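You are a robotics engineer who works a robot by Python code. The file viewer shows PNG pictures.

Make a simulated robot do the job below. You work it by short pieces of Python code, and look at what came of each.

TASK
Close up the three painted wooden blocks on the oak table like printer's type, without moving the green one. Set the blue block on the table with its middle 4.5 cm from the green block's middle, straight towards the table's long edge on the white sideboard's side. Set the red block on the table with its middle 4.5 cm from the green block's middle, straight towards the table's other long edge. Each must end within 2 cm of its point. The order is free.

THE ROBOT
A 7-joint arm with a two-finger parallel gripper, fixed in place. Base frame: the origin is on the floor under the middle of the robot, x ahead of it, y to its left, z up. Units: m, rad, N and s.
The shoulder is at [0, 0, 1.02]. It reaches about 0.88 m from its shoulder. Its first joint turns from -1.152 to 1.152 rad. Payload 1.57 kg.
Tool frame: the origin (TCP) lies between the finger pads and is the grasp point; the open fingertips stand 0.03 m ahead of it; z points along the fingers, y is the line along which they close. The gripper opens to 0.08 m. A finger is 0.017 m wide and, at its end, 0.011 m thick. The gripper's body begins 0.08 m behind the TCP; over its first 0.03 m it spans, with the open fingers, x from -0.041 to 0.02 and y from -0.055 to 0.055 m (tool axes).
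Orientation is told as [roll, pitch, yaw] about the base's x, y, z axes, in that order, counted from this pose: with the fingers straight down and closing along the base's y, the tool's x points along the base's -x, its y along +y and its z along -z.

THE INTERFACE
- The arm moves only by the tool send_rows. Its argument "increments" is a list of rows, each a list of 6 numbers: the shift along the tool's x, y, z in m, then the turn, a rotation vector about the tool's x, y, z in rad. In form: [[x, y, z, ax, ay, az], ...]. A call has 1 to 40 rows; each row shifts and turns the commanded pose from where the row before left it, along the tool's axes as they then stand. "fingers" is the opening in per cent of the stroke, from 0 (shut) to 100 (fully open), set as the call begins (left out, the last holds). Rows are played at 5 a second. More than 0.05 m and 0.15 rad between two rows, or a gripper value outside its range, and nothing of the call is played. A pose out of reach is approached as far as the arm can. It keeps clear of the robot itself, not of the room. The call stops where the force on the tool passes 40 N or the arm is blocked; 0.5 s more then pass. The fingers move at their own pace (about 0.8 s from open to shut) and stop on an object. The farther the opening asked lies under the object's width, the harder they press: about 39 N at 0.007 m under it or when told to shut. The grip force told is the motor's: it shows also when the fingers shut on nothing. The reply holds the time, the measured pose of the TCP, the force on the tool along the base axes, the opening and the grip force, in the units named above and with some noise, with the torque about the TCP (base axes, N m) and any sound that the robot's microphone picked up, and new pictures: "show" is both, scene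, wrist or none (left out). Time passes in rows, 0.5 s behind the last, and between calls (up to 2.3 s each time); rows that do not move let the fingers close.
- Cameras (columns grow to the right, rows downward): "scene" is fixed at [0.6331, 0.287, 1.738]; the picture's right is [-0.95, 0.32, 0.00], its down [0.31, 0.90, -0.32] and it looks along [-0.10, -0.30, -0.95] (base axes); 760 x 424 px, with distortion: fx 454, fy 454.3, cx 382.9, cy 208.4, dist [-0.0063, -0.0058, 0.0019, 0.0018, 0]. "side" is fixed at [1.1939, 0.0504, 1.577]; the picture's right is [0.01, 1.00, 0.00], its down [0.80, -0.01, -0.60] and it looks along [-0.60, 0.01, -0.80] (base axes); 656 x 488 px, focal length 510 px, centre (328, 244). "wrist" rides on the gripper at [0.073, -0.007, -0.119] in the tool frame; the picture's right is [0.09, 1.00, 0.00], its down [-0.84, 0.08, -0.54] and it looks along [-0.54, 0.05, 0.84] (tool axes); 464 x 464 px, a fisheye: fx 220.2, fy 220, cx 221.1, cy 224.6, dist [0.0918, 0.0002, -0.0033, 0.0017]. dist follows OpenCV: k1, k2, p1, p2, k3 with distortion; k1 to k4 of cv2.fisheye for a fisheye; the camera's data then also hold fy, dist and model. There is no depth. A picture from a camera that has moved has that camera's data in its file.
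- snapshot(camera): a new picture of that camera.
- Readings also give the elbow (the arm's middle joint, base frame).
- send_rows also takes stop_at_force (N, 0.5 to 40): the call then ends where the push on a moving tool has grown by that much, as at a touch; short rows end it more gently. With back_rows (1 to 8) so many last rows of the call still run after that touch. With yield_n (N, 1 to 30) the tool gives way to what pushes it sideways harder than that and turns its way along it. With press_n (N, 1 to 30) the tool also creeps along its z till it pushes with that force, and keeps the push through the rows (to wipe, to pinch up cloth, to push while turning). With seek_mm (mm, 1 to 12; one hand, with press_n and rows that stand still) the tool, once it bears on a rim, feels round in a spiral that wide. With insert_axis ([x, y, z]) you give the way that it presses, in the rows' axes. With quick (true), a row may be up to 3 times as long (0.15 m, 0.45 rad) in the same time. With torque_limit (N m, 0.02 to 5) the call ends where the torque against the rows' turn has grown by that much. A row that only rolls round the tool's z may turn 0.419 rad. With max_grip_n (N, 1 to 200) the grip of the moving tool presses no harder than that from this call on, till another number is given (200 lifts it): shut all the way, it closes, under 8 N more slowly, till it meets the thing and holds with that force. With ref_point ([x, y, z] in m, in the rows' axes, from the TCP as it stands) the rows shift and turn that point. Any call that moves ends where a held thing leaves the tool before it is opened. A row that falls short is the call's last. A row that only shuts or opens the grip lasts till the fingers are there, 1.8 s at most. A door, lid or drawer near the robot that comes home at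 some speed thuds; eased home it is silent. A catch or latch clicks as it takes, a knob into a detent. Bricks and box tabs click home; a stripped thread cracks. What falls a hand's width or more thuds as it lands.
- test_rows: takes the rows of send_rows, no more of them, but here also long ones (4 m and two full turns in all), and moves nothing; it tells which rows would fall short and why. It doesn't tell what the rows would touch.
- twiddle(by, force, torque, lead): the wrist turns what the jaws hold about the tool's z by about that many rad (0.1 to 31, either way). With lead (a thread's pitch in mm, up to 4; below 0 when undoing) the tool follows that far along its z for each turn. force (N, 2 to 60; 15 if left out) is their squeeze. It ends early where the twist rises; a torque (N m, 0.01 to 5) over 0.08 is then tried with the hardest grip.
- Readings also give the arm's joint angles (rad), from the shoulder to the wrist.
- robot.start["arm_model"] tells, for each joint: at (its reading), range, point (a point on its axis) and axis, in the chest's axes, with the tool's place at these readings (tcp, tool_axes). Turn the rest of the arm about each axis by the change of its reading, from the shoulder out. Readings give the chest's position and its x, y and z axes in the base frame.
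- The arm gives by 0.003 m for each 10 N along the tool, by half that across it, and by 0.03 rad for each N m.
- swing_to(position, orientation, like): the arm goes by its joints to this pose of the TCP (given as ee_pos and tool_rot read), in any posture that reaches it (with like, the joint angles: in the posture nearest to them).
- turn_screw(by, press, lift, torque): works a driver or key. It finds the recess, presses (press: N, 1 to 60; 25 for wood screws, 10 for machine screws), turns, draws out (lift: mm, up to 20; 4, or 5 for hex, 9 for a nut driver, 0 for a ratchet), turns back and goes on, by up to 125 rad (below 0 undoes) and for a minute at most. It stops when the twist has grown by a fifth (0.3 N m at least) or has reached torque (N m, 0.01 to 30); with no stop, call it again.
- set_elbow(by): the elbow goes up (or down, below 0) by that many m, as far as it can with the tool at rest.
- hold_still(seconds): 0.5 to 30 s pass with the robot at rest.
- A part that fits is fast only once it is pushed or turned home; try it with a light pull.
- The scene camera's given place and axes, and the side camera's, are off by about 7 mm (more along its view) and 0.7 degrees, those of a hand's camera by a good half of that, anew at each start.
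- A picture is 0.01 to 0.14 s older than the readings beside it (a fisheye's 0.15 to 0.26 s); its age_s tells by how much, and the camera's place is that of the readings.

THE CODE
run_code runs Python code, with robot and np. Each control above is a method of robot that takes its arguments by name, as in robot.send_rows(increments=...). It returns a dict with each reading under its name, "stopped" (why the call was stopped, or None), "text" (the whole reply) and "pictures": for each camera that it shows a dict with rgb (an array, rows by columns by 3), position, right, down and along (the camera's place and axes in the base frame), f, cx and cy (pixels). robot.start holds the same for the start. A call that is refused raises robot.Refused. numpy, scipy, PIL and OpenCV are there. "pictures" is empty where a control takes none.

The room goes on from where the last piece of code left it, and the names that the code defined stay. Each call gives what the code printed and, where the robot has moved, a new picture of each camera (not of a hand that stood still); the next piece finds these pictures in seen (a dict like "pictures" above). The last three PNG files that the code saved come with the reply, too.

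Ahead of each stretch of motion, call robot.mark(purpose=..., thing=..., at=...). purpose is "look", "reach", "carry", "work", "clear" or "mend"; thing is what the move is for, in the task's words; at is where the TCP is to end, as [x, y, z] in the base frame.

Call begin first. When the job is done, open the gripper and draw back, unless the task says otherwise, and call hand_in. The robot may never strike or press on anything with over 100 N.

Request:
begin()

```text
The code runs in /workdir/runs/start0.
time: 0.0
ee_pos: [0.3722, -0.2396, 1.0226]
tool_rot: [0.0, 0.0, 0.002]
ft_force: [-0.5, 0.2, -0.1]
wrist_torque: [-0.03, -0.03, 0.02]
grip_width: 0.0801
grip_force: 0.0
joint angles: [0.571, 0.295, 0.215, 1.51, 0.0, 1.122, -0.571]
elbow: [0.1441, -0.0889, 1.3439]
chest position: [-0.0006, -0.0002, 1.0198]
chest axes: [[1.0, 0.0, 0.0], [0.0, 1.0, 0.0], [0.0, 0.0, 1.0]]
at 0 s; pictures: scene, wrist, side
```

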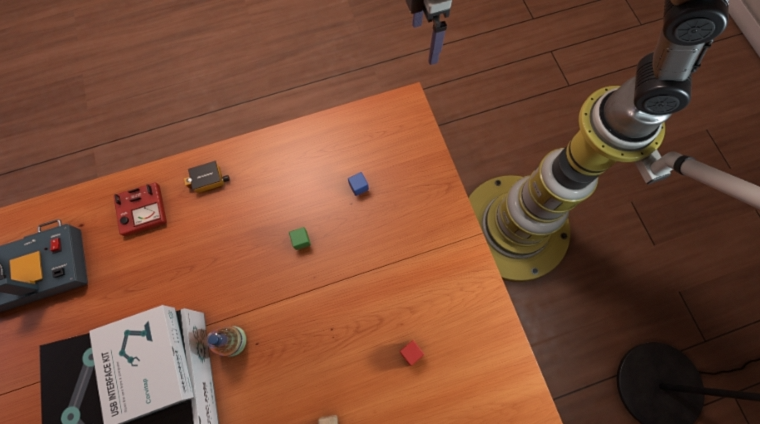

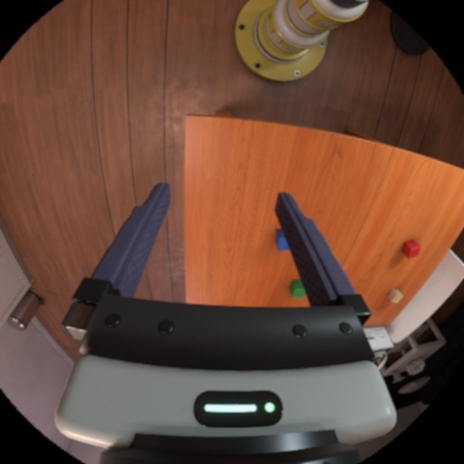

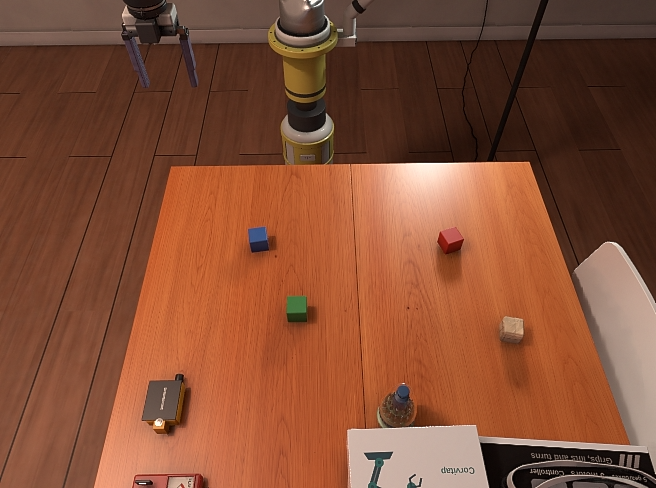

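```python
from PIL import Image
import cv2
print(robot.start.keys())
P=robot.start['pictures']
for k,v in P.items():
    print(k,{a:b for a,b in v.items() if a!='rgb'})
print(robot.start['arm_model'])
for k in P:
    im=Image.fromarray(P[k]['rgb']); s=3 if k=='wrist' else 2
    im.resize((im.width*s,im.height*s),Image.LANCZOS).save(f'{k}_big.png')
```

```text
dict_keys(['stopped', 'text', 'time', 'ee_pos', 'tool_rot', 'ft_force', 'wrist_torque', 'grip_width', 'grip_force', 'joint angles', 'elbow', 'chest position', 'chest axes', 'pictures', 'arm_model'])
scene {'position': array([0.6331, 0.287 , 1.738 ]), 'right': array([-0.9464,  0.323 ,  0.    ]), 'down': array([ 0.3059,  0.8962, -0.3213]), 'along': array([-0.1038, -0.3041, -0.947 ]), 'f': 454.0, 'cx': 382.9, 'cy': 208.4, 'fy': 454.3, 'dist': array([-0.0063, -0.0058,  0.0019,  0.0018,  0.    ]), 'model': 'radial', 'age_s': 0.027}
wrist {'position': array([ 0.2997, -0.2458,  1.1418]), 'right': array([-9.210e-02,  9.958e-01, -2.000e-04]), 'down': array([0.8364, 0.0774, 0.5426]), 'along': array([ 0.5404,  0.0497, -0.8399]), 'f': 220.2, 'cx': 221.1, 'cy': 224.6, 'fy': 220.0, 'dist': array([ 0.0918,  0.0002, -0.0033,  0.0017]), 'model': 'fisheye', 'age_s': 0.175}
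side {'position': array([1.1939, 0.0504, 1.577 ]), 'right': array([0.0128, 0.9999, 0.    ]), 'down': array([ 0.7994, -0.0103, -0.6007]), 'along': array([-0.6006,  0.0077, -0.7995]), 'f': 510.4, 'cx': 328.0, 'cy': 244.0, 'age_s': 0.039}
{'at': [0.5702, 0.29426, 0.2145, 1.51041, 0.0, 1.12225, -0.5702], 'range': [[-1.11701, 1.11701], [-1.46608, 2.05949], [-0.45379, 1.65806], [0.03491, 2.56563], [-2.86234, 2.86234], [-2.00713, 2.00713], [-3.00197, 3.00197]], 'point': [[0.0, 0.0, -0.118], [0.0, 0.0, 0.0], [0.0451, -0.0289, 0.1769], [0.142, -0.0911, 0.3243], [0.2229, -0.143, 0.3098], [0.3727, -0.239, 0.2242], [0.3727, -0.239, 0.1582]], 'axis': [[0.0, 0.0, -1.0], [0.5399, 0.8418, 0.0], [0.5399, 0.8418, 0.0], [0.5399, 0.8418, 0.0], [0.7585, -0.4865, -0.4336], [0.5398, 0.8418, -0.0001], [0.0001, -0.0001, -1.0]], 'slides': [False, False, False, False, False, False, False], 'tcp': [0.3727, -0.2391, 0.0032], 'tool_axes': [[-1.0, 0.0, -0.0001], [0.0, 1.0, -0.0001], [0.0001, -0.0001, -1.0]]}
at 0 s; pictures: scene_big.png, wrist_big.png, side_big.png
```

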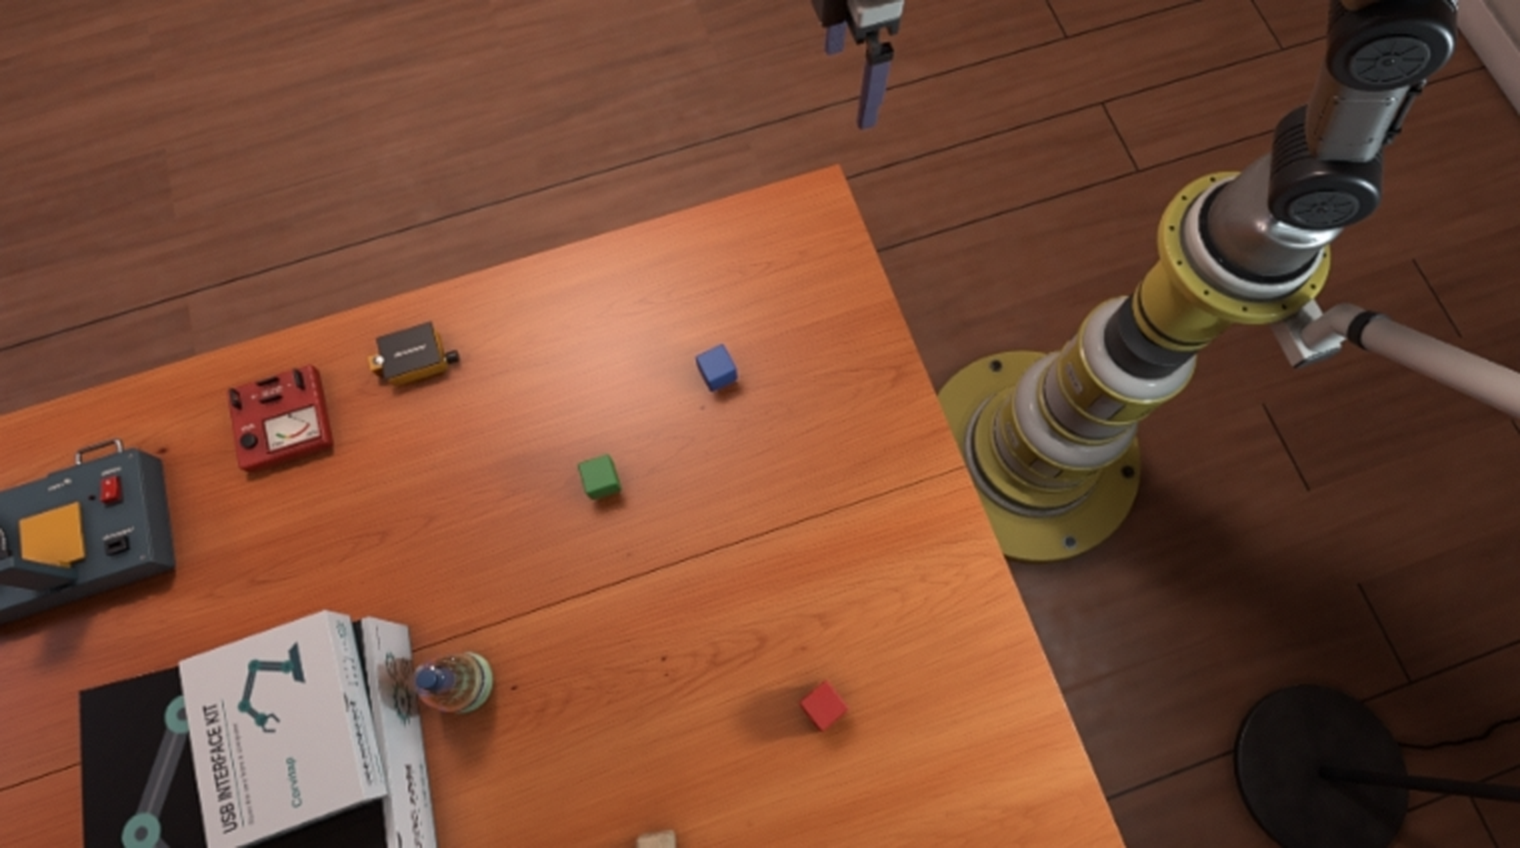

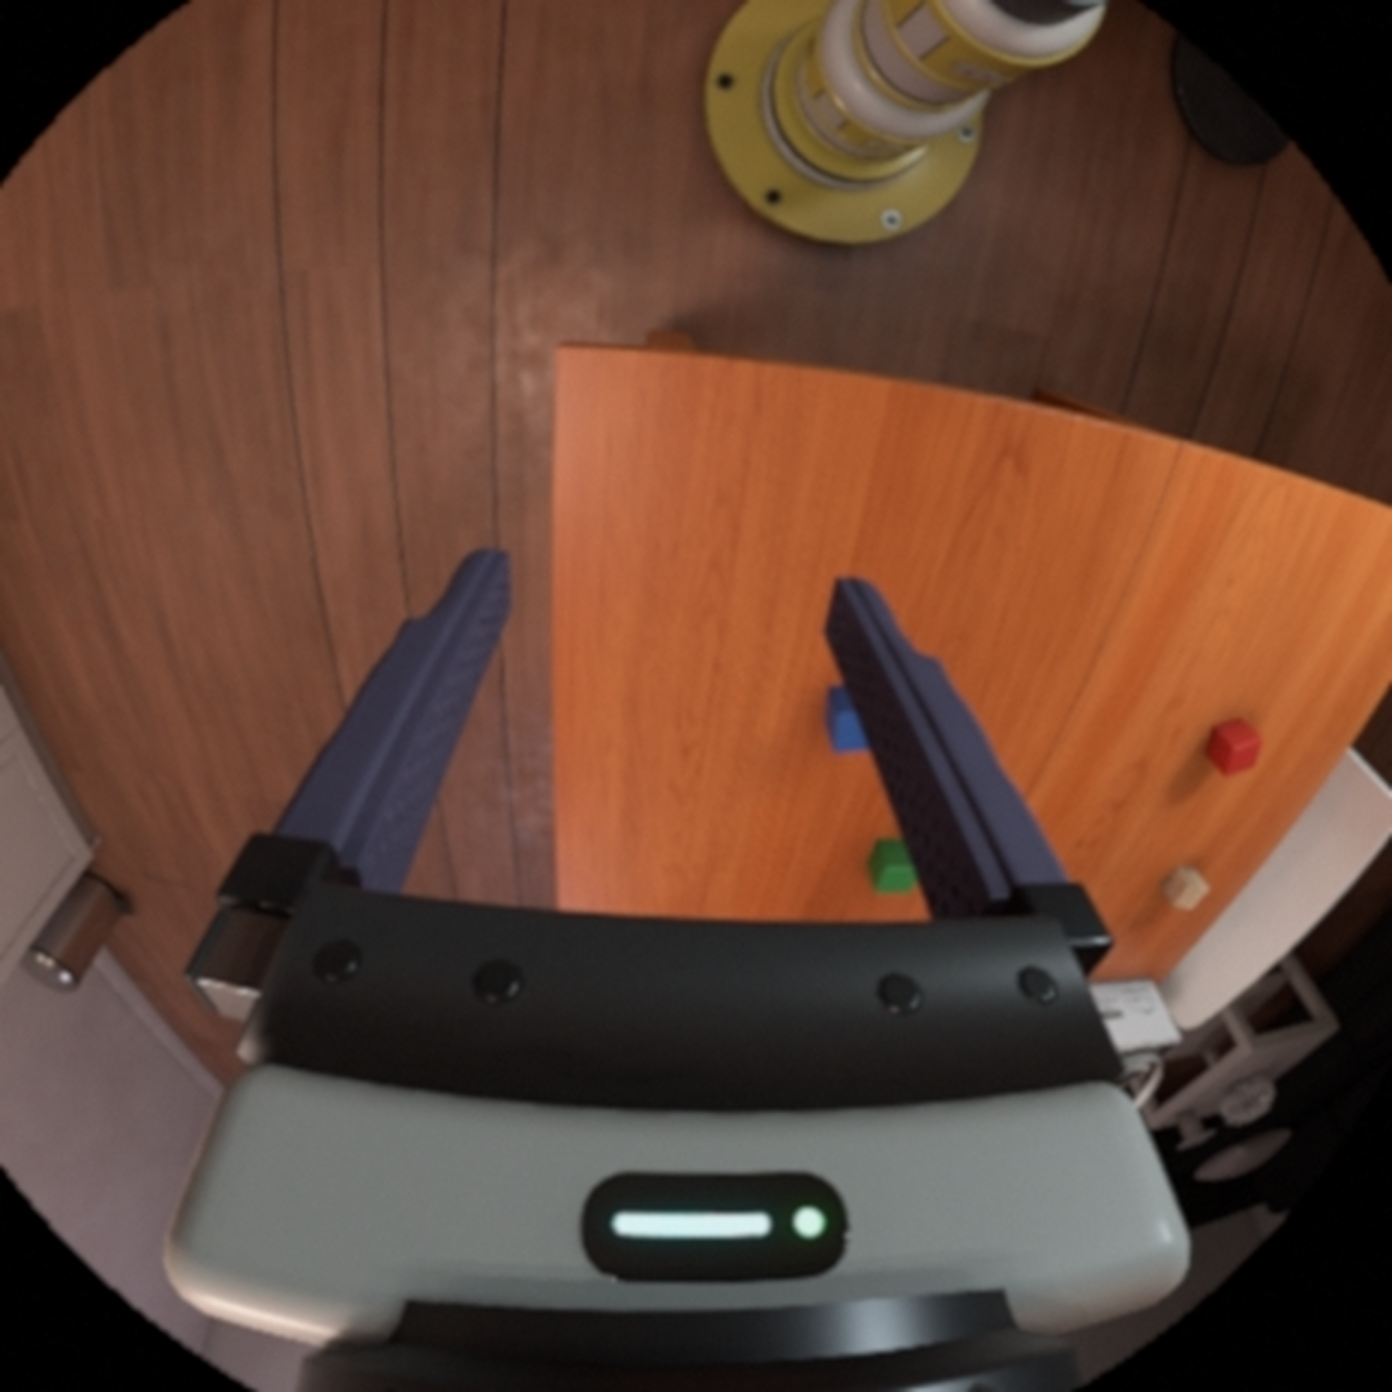

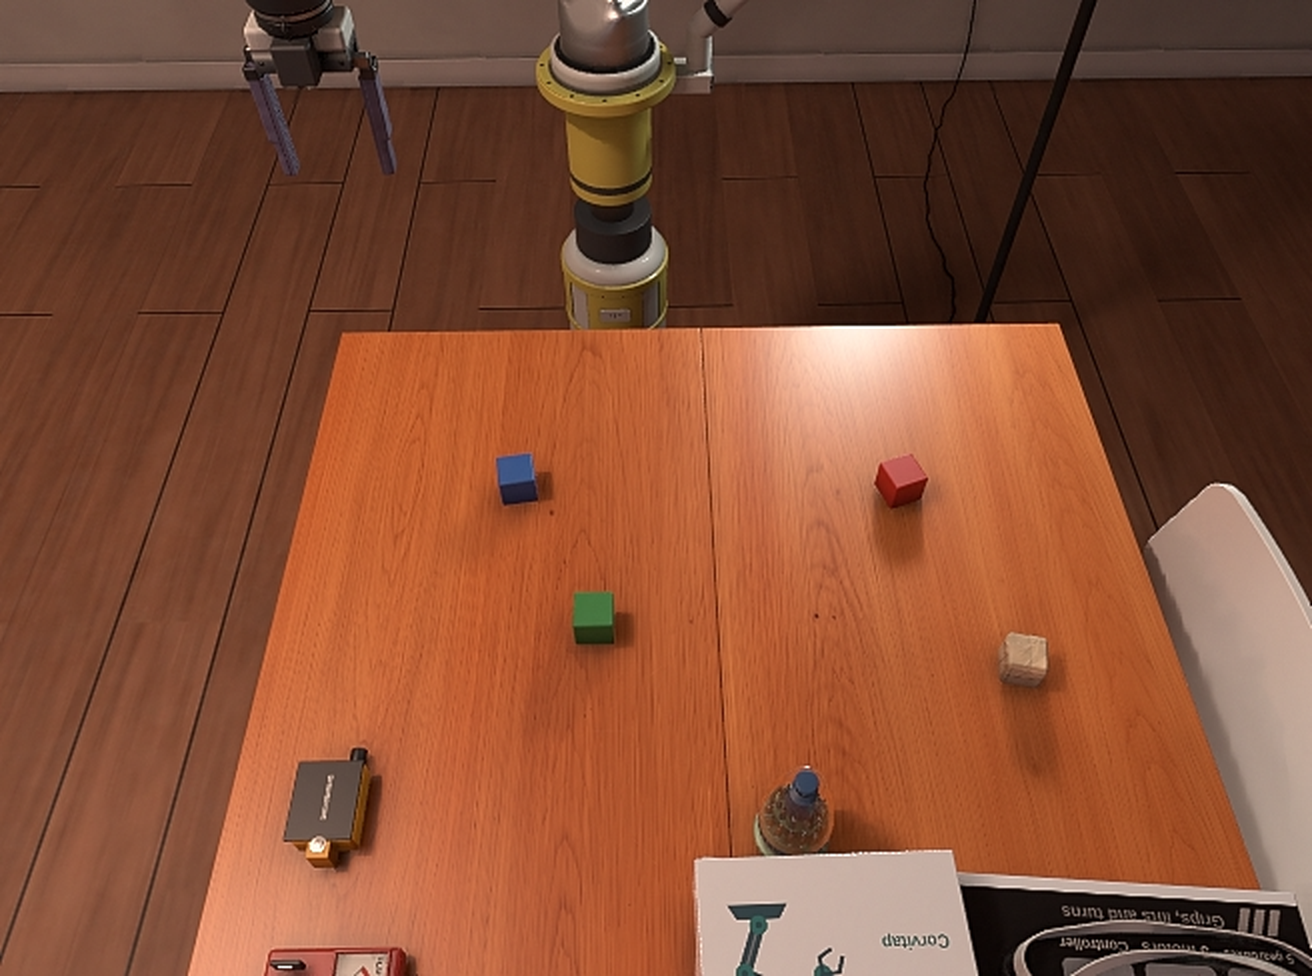

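```python
def project(c,X):
    X=np.atleast_2d(np.array(X,float))-c['position']
    x=X@c['right'];y=X@c['down'];z=X@c['along']
    f=c['f'];fy=c.get('fy',f);m=c.get('model')
    if m=='fisheye':
        r=np.hypot(x,y);th=np.arctan2(r,z);k=c['dist']
        td=th*(1+k[0]*th**2+k[1]*th**4+k[2]*th**6+k[3]*th**8)
        s=td/np.maximum(r,1e-9)
        return np.stack([c['cx']+f*x*s,c['cy']+fy*y*s],-1)
    a=x/z;b=y/z
    if m=='radial':
        k1,k2,p1,p2,k3=c['dist'];r2=a*a+b*b;g=1+k1*r2+k2*r2**2+k3*r2**3
        a,b=a*g+2*p1*a*b+p2*(r2+2*a*a),b*g+p1*(r2+2*b*b)+2*p2*a*b
    return np.stack([c['cx']+f*a,c['cy']+fy*b],-1)
def ray(c,uv):
    uv=np.array(uv,float).reshape(-1,1,2)
    K=np.array([[c['f'],0,c['cx']],[0,c.get('fy',c['f']),c['cy']],[0,0,1]])
    m=c.get('model')
    if m=='fisheye':
        p=(uv[:,0]-K[:2,2])/np.array([K[0,0],K[1,1]]);td=np.linalg.norm(p,axis=1);th=td.copy();k=c['dist']
        for i in range(50): th=td/(1+k[0]*th**2+k[1]*th**4+k[2]*th**6+k[3]*th**8)
        d=np.c_[p/td[:,None]*np.sin(th)[:,None],np.cos(th)]
    else:
        p=cv2.undistortPoints(uv,K,np.array(c['dist']) if m=='radial' else None)[:,0]
        d=np.c_[p,np.ones(len(p))]
    D=d@np.array([c['right'],c['down'],c['along']])
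    return D/np.linalg.norm(D,axis=1)[:,None]
def onz(c,uv,z):
    D=ray(c,uv);t=(z-c['position'][2])/D[:,2]
    return c['position']+D*t[:,None]
def view(c,d,f=400,n=800):
    d=np.array(d,float);d/=np.linalg.norm(d)
    r=np.cross(d,[0,0,1]);r/=np.linalg.norm(r);dn=np.cross(d,r)
    u,v=np.meshgrid(np.arange(n)-n/2,np.arange(n)-n/2)
    X=c['position']+(d*f+u[...,None]*r+v[...,None]*dn).reshape(-1,3)
    uv=project(c,X).reshape(n,n,2).astype(np.float32)
    return cv2.remap(c['rgb'],uv[...,0],uv[...,1],cv2.INTER_CUBIC)
w=P['wrist']
g=lambda a:(255*(a/255.)**0.65).astype(np.uint8)
Image.fromarray(g(view(w,[0.6,-1,-0.4],500))).save('a.png')
Image.fromarray(g(view(w,[0.8,1,-0.3],500))).save('b.png')
```

```text
at 0 s; pictures: a.png, b.png
```

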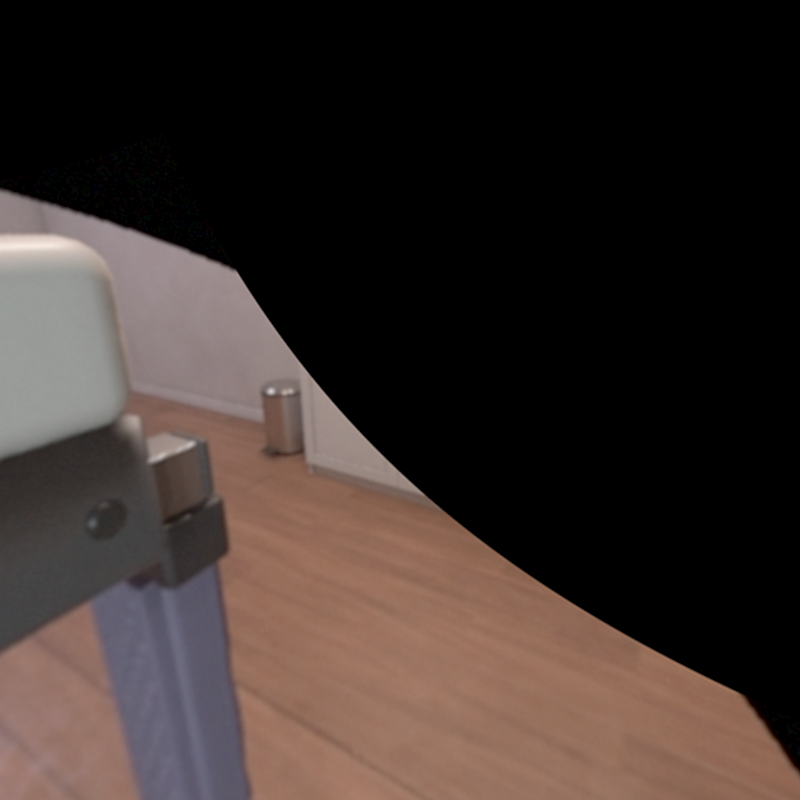

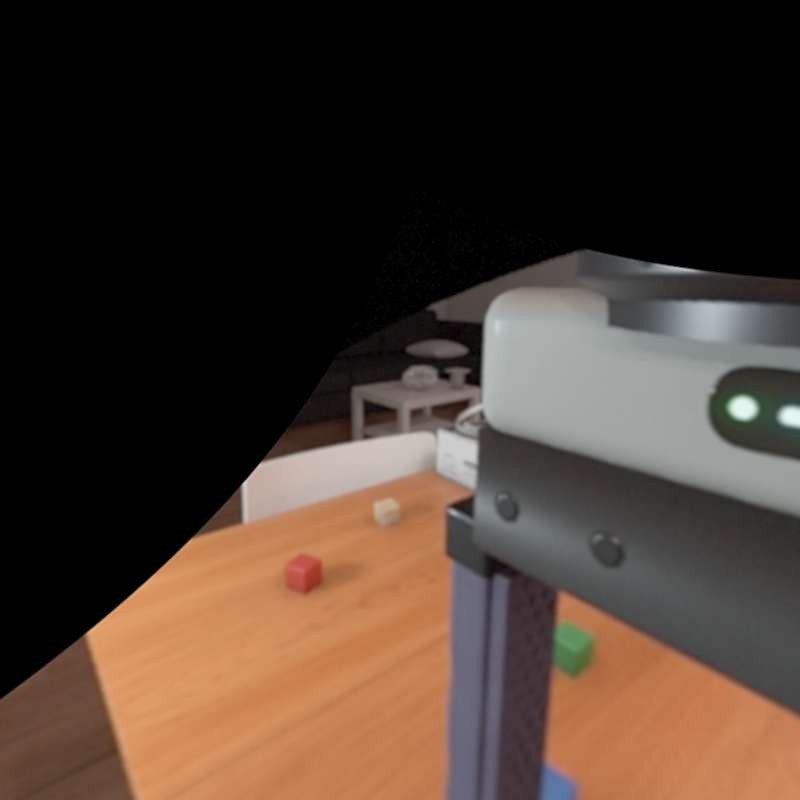

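```python
def crop(img,c,r=24,s=10):
    x,y=c
    a=Image.fromarray(img).crop((x-r,y-r,x+r,y+r)).resize((2*r*s,2*r*s),Image.BICUBIC)
    return np.array(a)
cs={'scene':[(358,184),(300,239),(412,353)],'side':[(258,239),(297,309),(450,240)]}
rows=[np.hstack([crop(P[k]['rgb'],c) for c in cs[k]]) for k in cs]
Image.fromarray(np.vstack(rows)).save('a.png')
def tri(obs):
    A=np.zeros((3,3));b=np.zeros(3);L=[]
    for c,uv in obs:
        d=ray(c,uv)[0];M=np.eye(3)-np.outer(d,d);A+=M;b+=M@c['position'];L.append((M,c['position']))
    X=np.linalg.solve(A,b)
    return X,[np.linalg.norm(M@(X-p)) for M,p in L]
print('corner',tri([(P['scene'],(419.3,82.3)),(P['side'],(171,166.3)),(w,(186,114.5))]))
print('corner',tri([(P['scene'],(419.3,82.3)),(P['side'],(171,166.3))]))
print('seam',tri([(P['scene'],(482,233)),(P['side'],(350.5,163.8))]))
for i in range(3): print(tri([(P[k],cs[k][i]) for k in cs]))
```

```text
corner (array([ 0.3360846 , -0.30562032,  0.7518137 ]), [np.float64(0.01294859671899728), np.float64(0.009822979874482603), np.float64(0.003974943960748841)])
corner (array([ 0.33042389, -0.31206126,  0.74356055]), [np.float64(0.010939364740338318), np.float64(0.010939364740338358)])
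seam (array([0.33540335, 0.10533105, 0.74812493]), [np.float64(0.008896607754658782), np.float64(0.00889660775465871)])
(array([ 0.56465579, -0.09050098,  0.76559089]), [np.float64(0.009221335292757206), np.float64(0.00922133529275724)])
(array([ 0.72621588, -0.00835048,  0.76464147]), [np.float64(0.009072998060268555), np.float64(0.009072998060268551)])
(array([0.5741424 , 0.29535946, 0.76553138]), [np.float64(0.007731054957348745), np.float64(0.0077310549573487465)])
at 0 s; pictures: a.png
```

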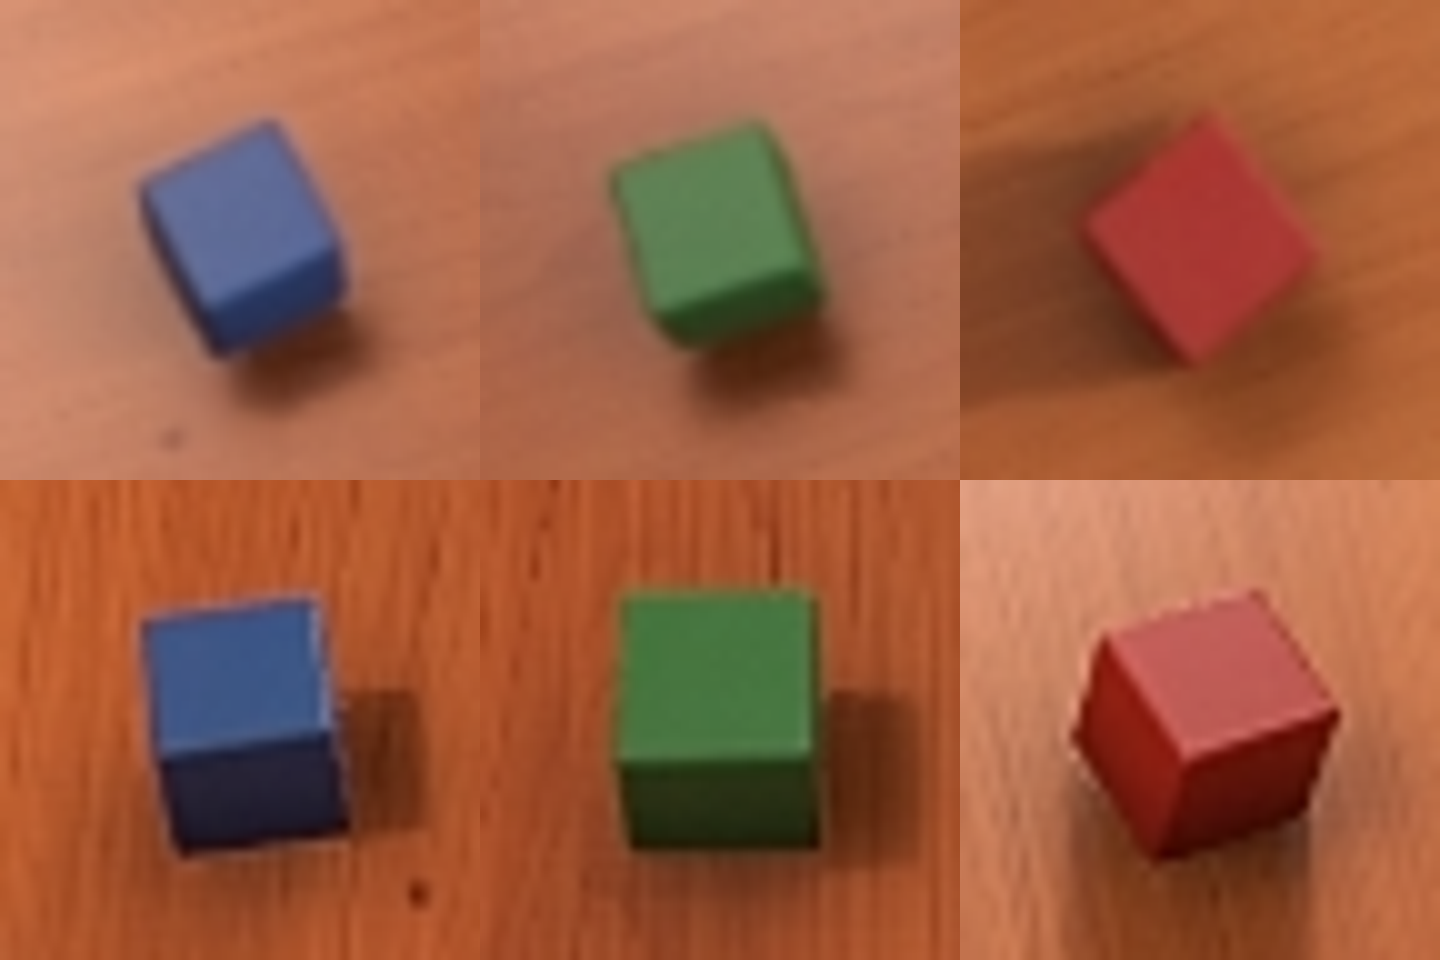

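```python
def cp(k,i,pts):
    row=0 if k=='scene' else 1
    c=cs[k][i]
    return np.array([((x-480*i)/10+c[0]-24-0.5,(y-480*row)/10+c[1]-24-0.5) for x,y in pts])
top={('scene',0):[(138,184),(272,116),(338,243),(207,313)],
('scene',1):[(610,168),(760,117),(803,263),(652,315)],
('scene',2):[(1082,228),(1210,110),(1319,252),(1192,370)],
('side',0):[(141,617),(317,596),(334,732),(156,756)],
('side',1):[(622,593),(814,591),(814,755),(616,758)],
('side',2):[(1105,632),(1259,590),(1340,710),(1185,759)]}
for (k,i),p in top.items():
    X=onz(P[k],cp(k,i,p),0.785)
    e=np.roll(X,-1,0)-X
    print(k,i,X.mean(0).round(4),np.linalg.norm(e,axis=1).round(4),((np.degrees(np.arctan2(e[:,1],e[:,0]))+45)%90-45).round(1))
print('side table',onz(P['side'],[(171,166.3),(529.5,161.7),(97,487),(629,442),(350.5,163.8),(365,427)],0.75).round(4))
print('scene table',onz(P['scene'],[(419.3,82.3),(0,207.5),(562,423),(482,233),(207,325)],0.75).round(4))
print('wrist table',onz(w,[(186,114.5),(186,302),(462,169),(394,148)],0.75).round(4))
tcp=np.array(robot.start['ee_pos'])
ims=[]
for k in P:
    pts=[tcp+[dx,sy*dy,-0.03] for sy in(-1,1) for dx in(-.0085,.0085) for dy in(.04,.051)]
    uv=project(P[k],pts);c=uv.mean(0).round().astype(int);r=60 if k!='wrist' else 80;s=8 if k!='wrist' else 6
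    a=crop(P[k]['rgb'],c,r,s).copy()
    for u in uv: cv2.circle(a,tuple(((u+0.5-c+r)*s).astype(int)),3,(0,255,0),-1)
    print(k,c,uv.round(1).tolist())
    Image.fromarray(a).save(f'{k}_f.png')
```

```text
scene 0 [ 0.5621 -0.1     0.785 ] [0.0345 0.0348 0.0338 0.0353] [10.2  7.5 11.2  8.7]
scene 1 [ 0.7235 -0.0187  0.785 ] [0.0341 0.0348 0.034  0.0348] [ 1.  -0.1  1.   0.1]
scene 2 [0.5727 0.287  0.785 ] [0.0346 0.0345 0.0341 0.0343] [22.2 19.  21.9 19.8]
side 0 [ 0.5724 -0.0811  0.785 ] [0.035  0.0346 0.0347 0.0352] [8.1 9.  9.  9.4]
side 1 [ 7.317e-01 -5.000e-04  7.850e-01] [0.0346 0.0336 0.0349 0.0338] [-0.   0.8  0.3  0.3]
side 2 [0.5792 0.3017 0.785 ] [0.0338 0.0322 0.0342 0.0335] [17.7 19.9 19.8 19.2]
side table [[ 0.3457 -0.298   0.75  ]
 [ 0.3412  0.526   0.75  ]
 [ 1.0219 -0.2922  0.75  ]
 [ 0.9673  0.5257  0.75  ]
 [ 0.3428  0.113   0.75  ]
 [ 0.9388  0.1127  0.75  ]]
scene table [[ 0.3282 -0.3206  0.75  ]
 [ 1.3677 -0.3219  0.75  ]
 [ 0.3343  0.5081  0.75  ]
 [ 0.3323  0.0972  0.75  ]
 [ 0.9618  0.0955  0.75  ]]
wrist table [[ 0.3369 -0.3019  0.75  ]
 [ 0.8253 -0.2988  0.75  ]
 [ 0.3306  0.3636  0.75  ]
 [ 0.3346  0.1104  0.75  ]]
scene [422  50] [[419.0, 33.1], [417.1, 28.9], [411.0, 35.4], [409.1, 31.1], [433.3, 65.0], [435.3, 69.5], [425.1, 67.4], [427.1, 71.9]]
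wrist [220 198] [[167.3, 183.8], [152.9, 182.9], [167.9, 204.1], [154.1, 203.2], [274.5, 192.9], [288.4, 194.4], [270.0, 212.4], [283.3, 213.6]]
side [168  83] [[147.5, 80.2], [141.7, 80.2], [145.7, 85.7], [139.8, 85.7], [190.0, 79.8], [195.8, 79.8], [188.6, 85.3], [194.5, 85.3]]
at 0 s; pictures: scene_f.png, wrist_f.png, side_f.png
```

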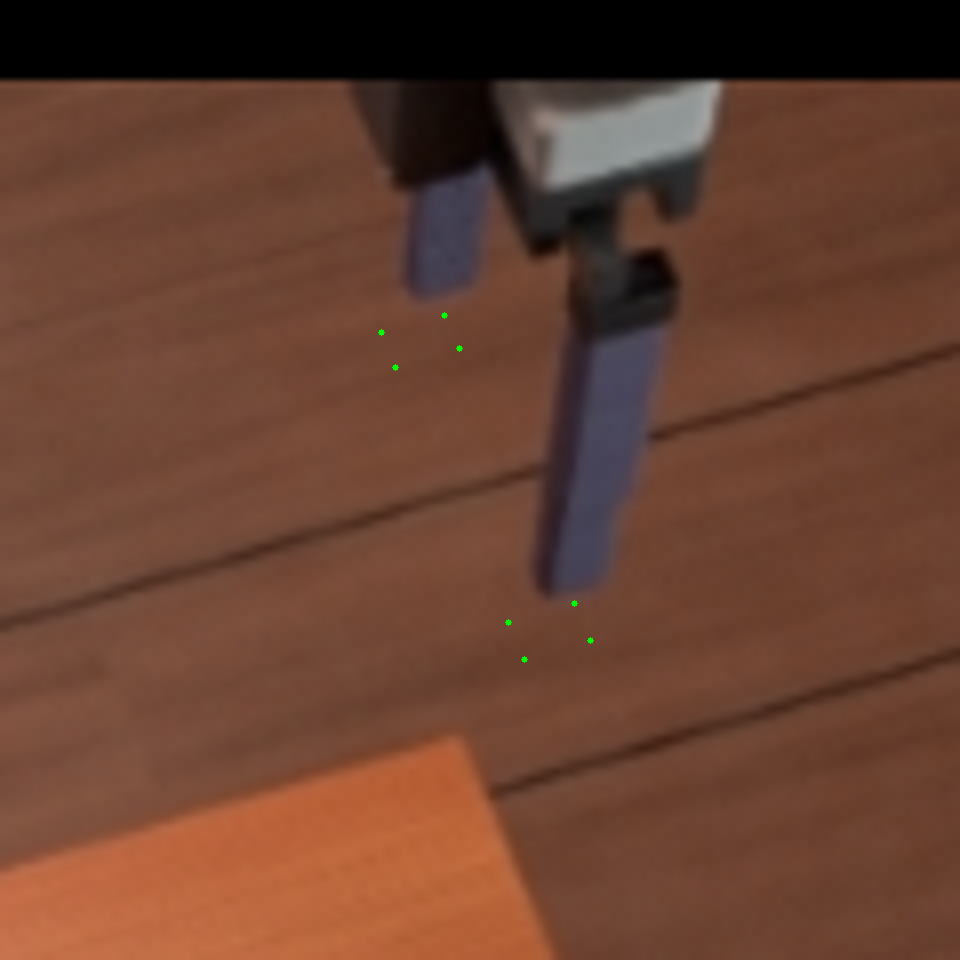

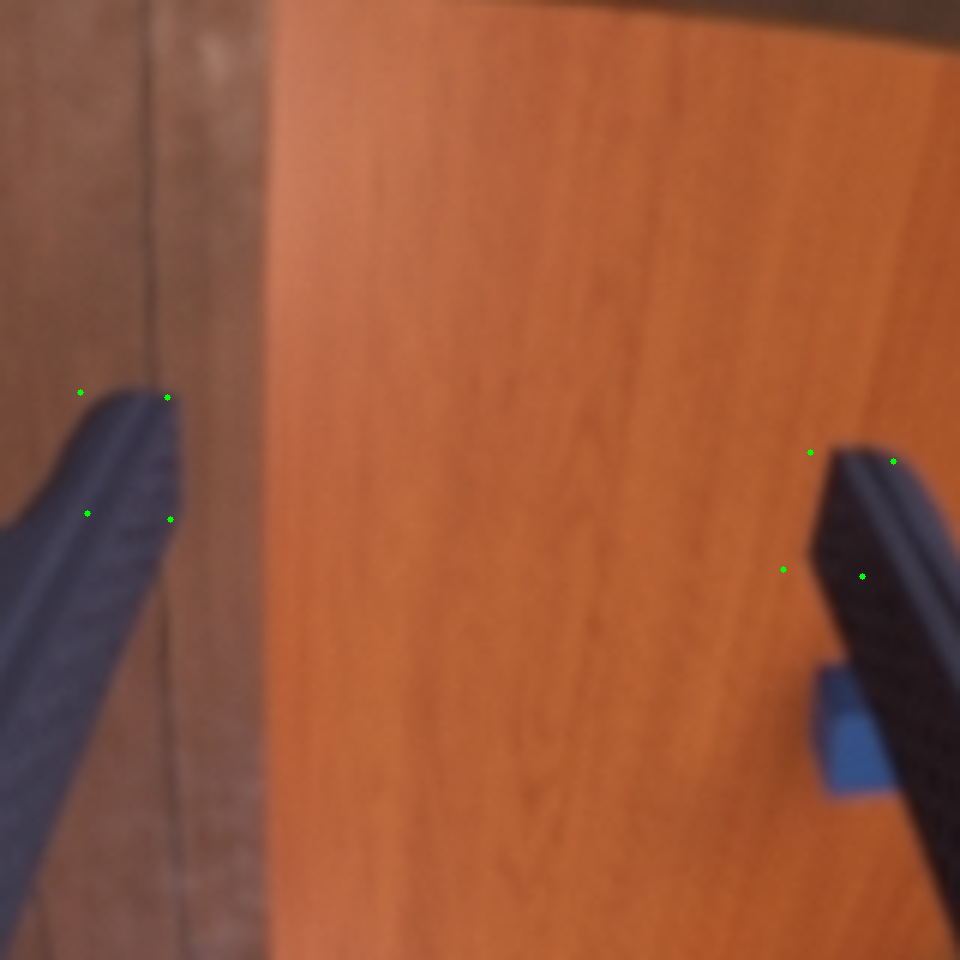

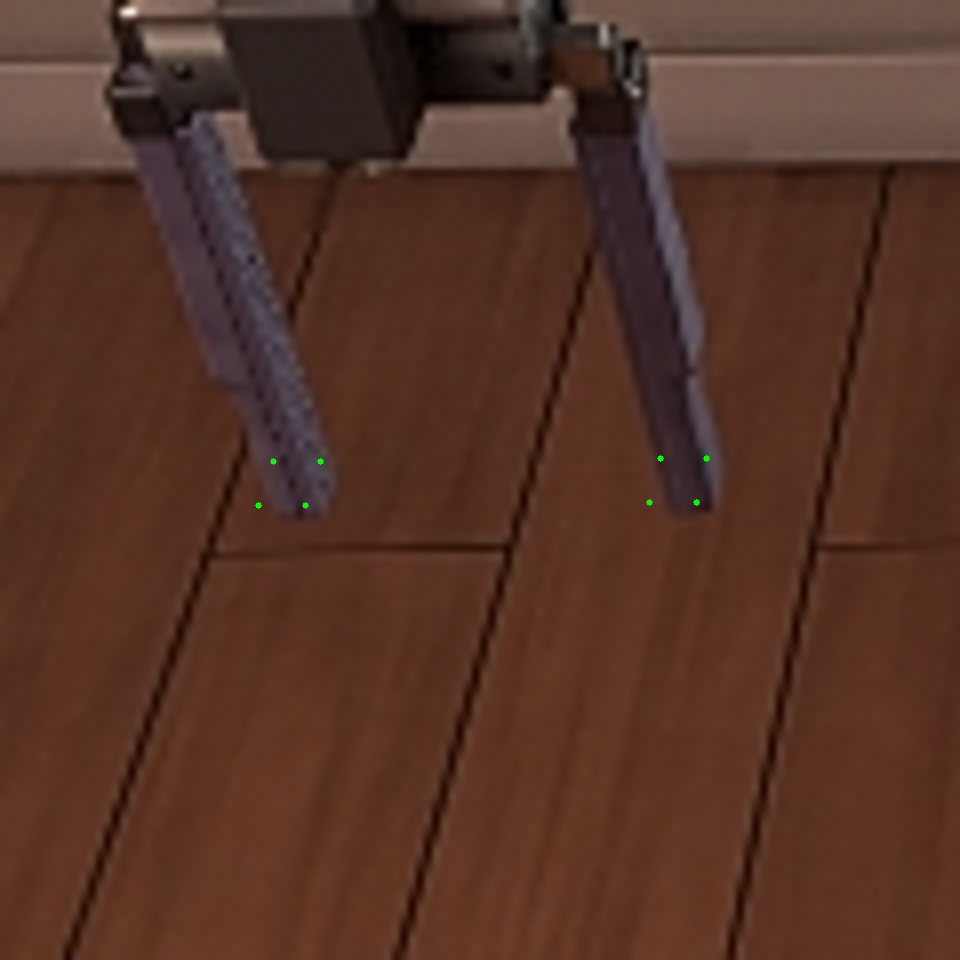

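```python
from scipy.spatial.transform import Rotation as Rot, Slerp
R0=np.diag([-1.,1,-1])
def Rof(rpy): return Rot.from_euler('xyz',rpy).as_matrix()@R0
def Rt(t,yaw): return Rof([0,-np.radians(t),np.radians(yaw)])
def rows_from(p,R,poses):
    out=[]
    for q,S in poses:
        out.append([*(R.T@(q-p)),*Rot.from_matrix(R.T@S).as_rotvec()]);p,R=q,S
    return [[float(v) for v in r] for r in out]
p0=np.array(robot.start['ee_pos']);Rs=Rof(robot.start['tool_rot'])
def tcp_for(c,R,d=0.024): return np.array(c)-d*R[:,2]
for name,c,t,yaw in [('closing x',[.726,-.05,.7675],0,90),('down',[.726,-.05,.7675],0,0),('20',[.726,-.057,.7675],20,0),('28',[.726,-.057,.7675],28,0),('28r',[.726,.047,.7675],28,0),('28up',[.726,.047,.84],28,0),('blue',[.567,-.086,.7675],28,9),('red',[.574,.298,.7675],28,20)]:
    R=Rt(t,yaw)
    r=robot.test_rows(increments=rows_from(p0,Rs,[(tcp_for(c,R),R)]))
    print(name,r['text'] if isinstance(r,dict) else r)
```

```text
closing x would fall short: row 1 (row 1: the arm is stretched; short by 0.092 m and 0.297 rad; no clear posture reaches the last pose from here)
down would fall short: row 1 (row 1: the arm is stretched; short by 0.091 m and 0.0 rad; no clear posture reaches the last pose from here)
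20 every row is in reach
28 every row is in reach
28r every row is in reach
28up every row is in reach
blue every row is in reach
red every row is in reach
at 0 s; pictures: scene, wrist, side
```

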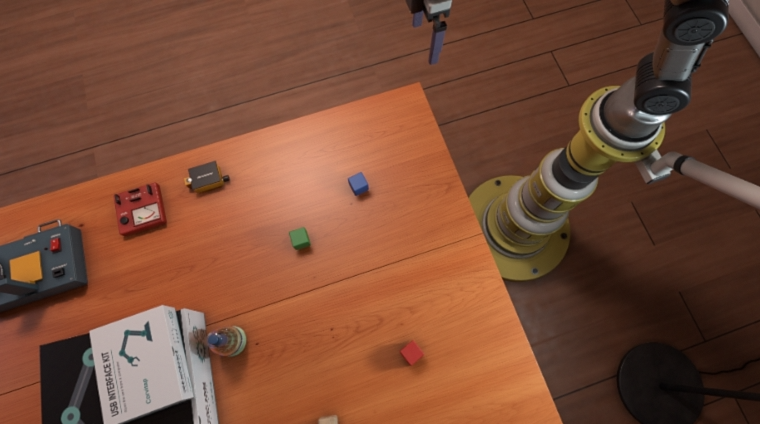

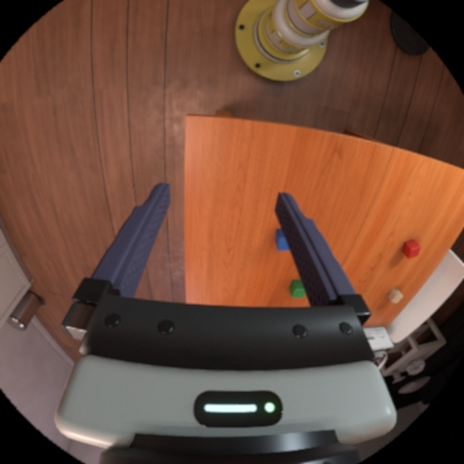

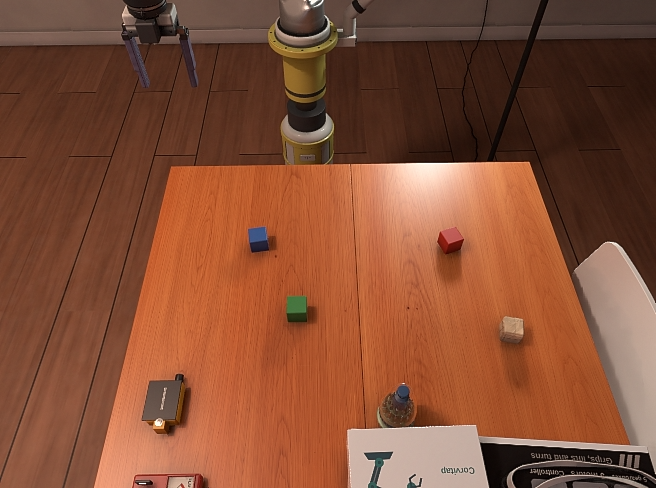

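```python
T=26
cmd=[p0.copy(),Rs.copy()]
log=[(robot.start,P)]
def path(ctrl,R1,n=None,v=0.036,rot=(0,1)):
    # smooth Bezier from the commanded pose through control points
    from math import comb
    C=np.array([cmd[0]]+[np.array(c,float) for c in ctrl]);m=len(C)-1
    u=np.linspace(0,1,400)
    B=sum(comb(m,i)*(u**i*(1-u)**(m-i))[:,None]*C[i] for i in range(m+1))
    s=np.r_[0,np.cumsum(np.linalg.norm(np.diff(B,axis=0),axis=1))];L=s[-1]
    ang=Rot.from_matrix(cmd[1].T@R1).magnitude()
    if n is None: n=int(max(3,np.ceil(L*1.5/v),np.ceil(ang*1.5/0.11/(rot[1]-rot[0]))))
    sl=Slerp([0,1],Rot.from_matrix([cmd[1],R1]));out=[]
    for k in range(1,n+1):
        a=k/n;a=a*a*(3-2*a)
        q=np.array([np.interp(a*L,s,B[:,j]) for j in range(3)])
        out.append((q,sl(np.clip((a-rot[0])/(rot[1]-rot[0]),0,1)).as_matrix()))
    return out
def play(poses,**kw):
    r=robot.send_rows(increments=rows_from(cmd[0],cmd[1],poses),**kw)
    if r['stopped']: cmd[:]=[np.array(r['ee_pos']),Rof(r['tool_rot'])]
    else: cmd[:]=[poses[-1][0].copy(),poses[-1][1].copy()]
    print(r['text']);print('aim',poses[-1][0].round(4))
    return r
Rb=Rt(T,9);cb=np.array([.567,-.086,.7675])
gb=tcp_for(cb,Rb);pre=gb-0.065*Rb[:,2]
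robot.mark(purpose='reach',thing='blue block',at=gb.tolist())
r=play(path([pre-0.08*Rb[:,2],pre],Rb),fingers=80)
```

```text
time: 2.9
ee_pos: [0.5301, -0.0911, 0.8478]
tool_rot: [0.0, -0.455, 0.152]
ft_force: [-0.7, -0.2, 0.4]
wrist_torque: [0.01, 0.03, -0.03]
grip_width: 0.0639
grip_force: 0.1
joint angles: [0.241, 0.421, 0.6, 1.473, 0.658, 0.281, -0.997]
elbow: [0.2396, -0.0593, 1.2603]
joints allow a turn about the tool's z of: [4.189, -2.269]
chest position: [-0.0006, -0.0002, 1.0198]
chest axes: [[1.0, 0.0, 0.0], [0.0, 1.0, 0.0], [0.0, 0.0, 1.0]]
aim [ 0.5285 -0.0921  0.8475]
at 3 s; pictures: scene, wrist, side
```

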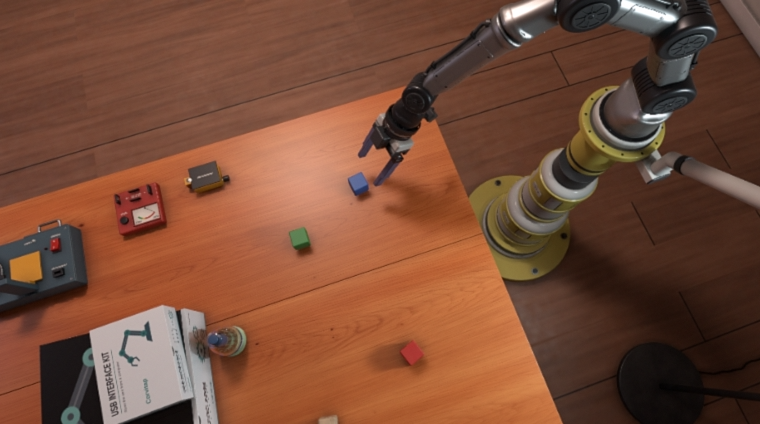

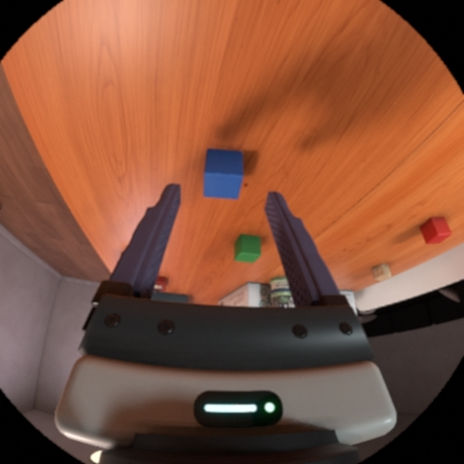

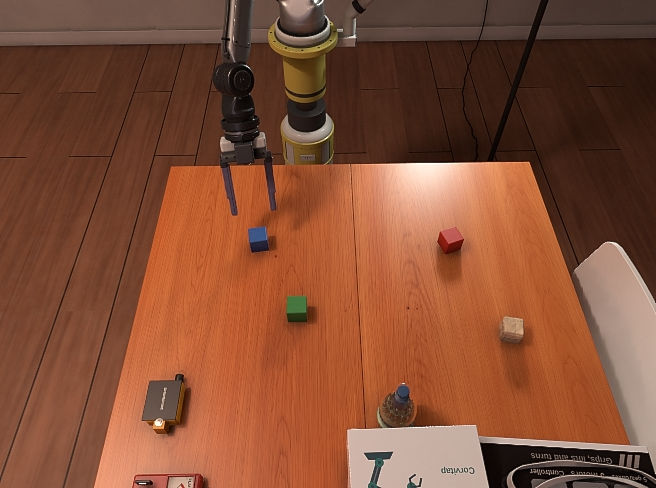

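```python
S1={k:dict(v) for k,v in seen.items()};r1=r
print({a:b for a,b in S1['wrist'].items() if a!='rgb'})
W=S1['wrist']['rgb']
Image.fromarray(np.vstack([np.hstack([crop(W,(224,174),30,8),crop(W,(248,248),24,10),crop(W,(436,230),24,10)]),
 np.hstack([crop(W,(170,200),24,10),crop(W,(278,206),24,10),crop(P['wrist']['rgb'],(411,249),24,10)])])).save('a.png')
Image.fromarray(np.hstack([crop(S1['scene']['rgb'],(372,168),35,10),crop(S1['side']['rgb'],(252,200),35,10)])).save('b.png')
```

```text
{'position': array([ 0.4139, -0.1156,  0.9233]), 'right': array([-0.2331,  0.9717, -0.0386]), 'down': array([0.4961, 0.153 , 0.8546]), 'along': array([ 0.8364,  0.1801, -0.5177]), 'f': 220.2, 'cx': 221.1, 'cy': 224.6, 'fy': 220.0, 'dist': array([ 0.0918,  0.0002, -0.0033,  0.0017]), 'model': 'fisheye', 'age_s': 0.179}
at 3 s; pictures: a.png, b.png
```

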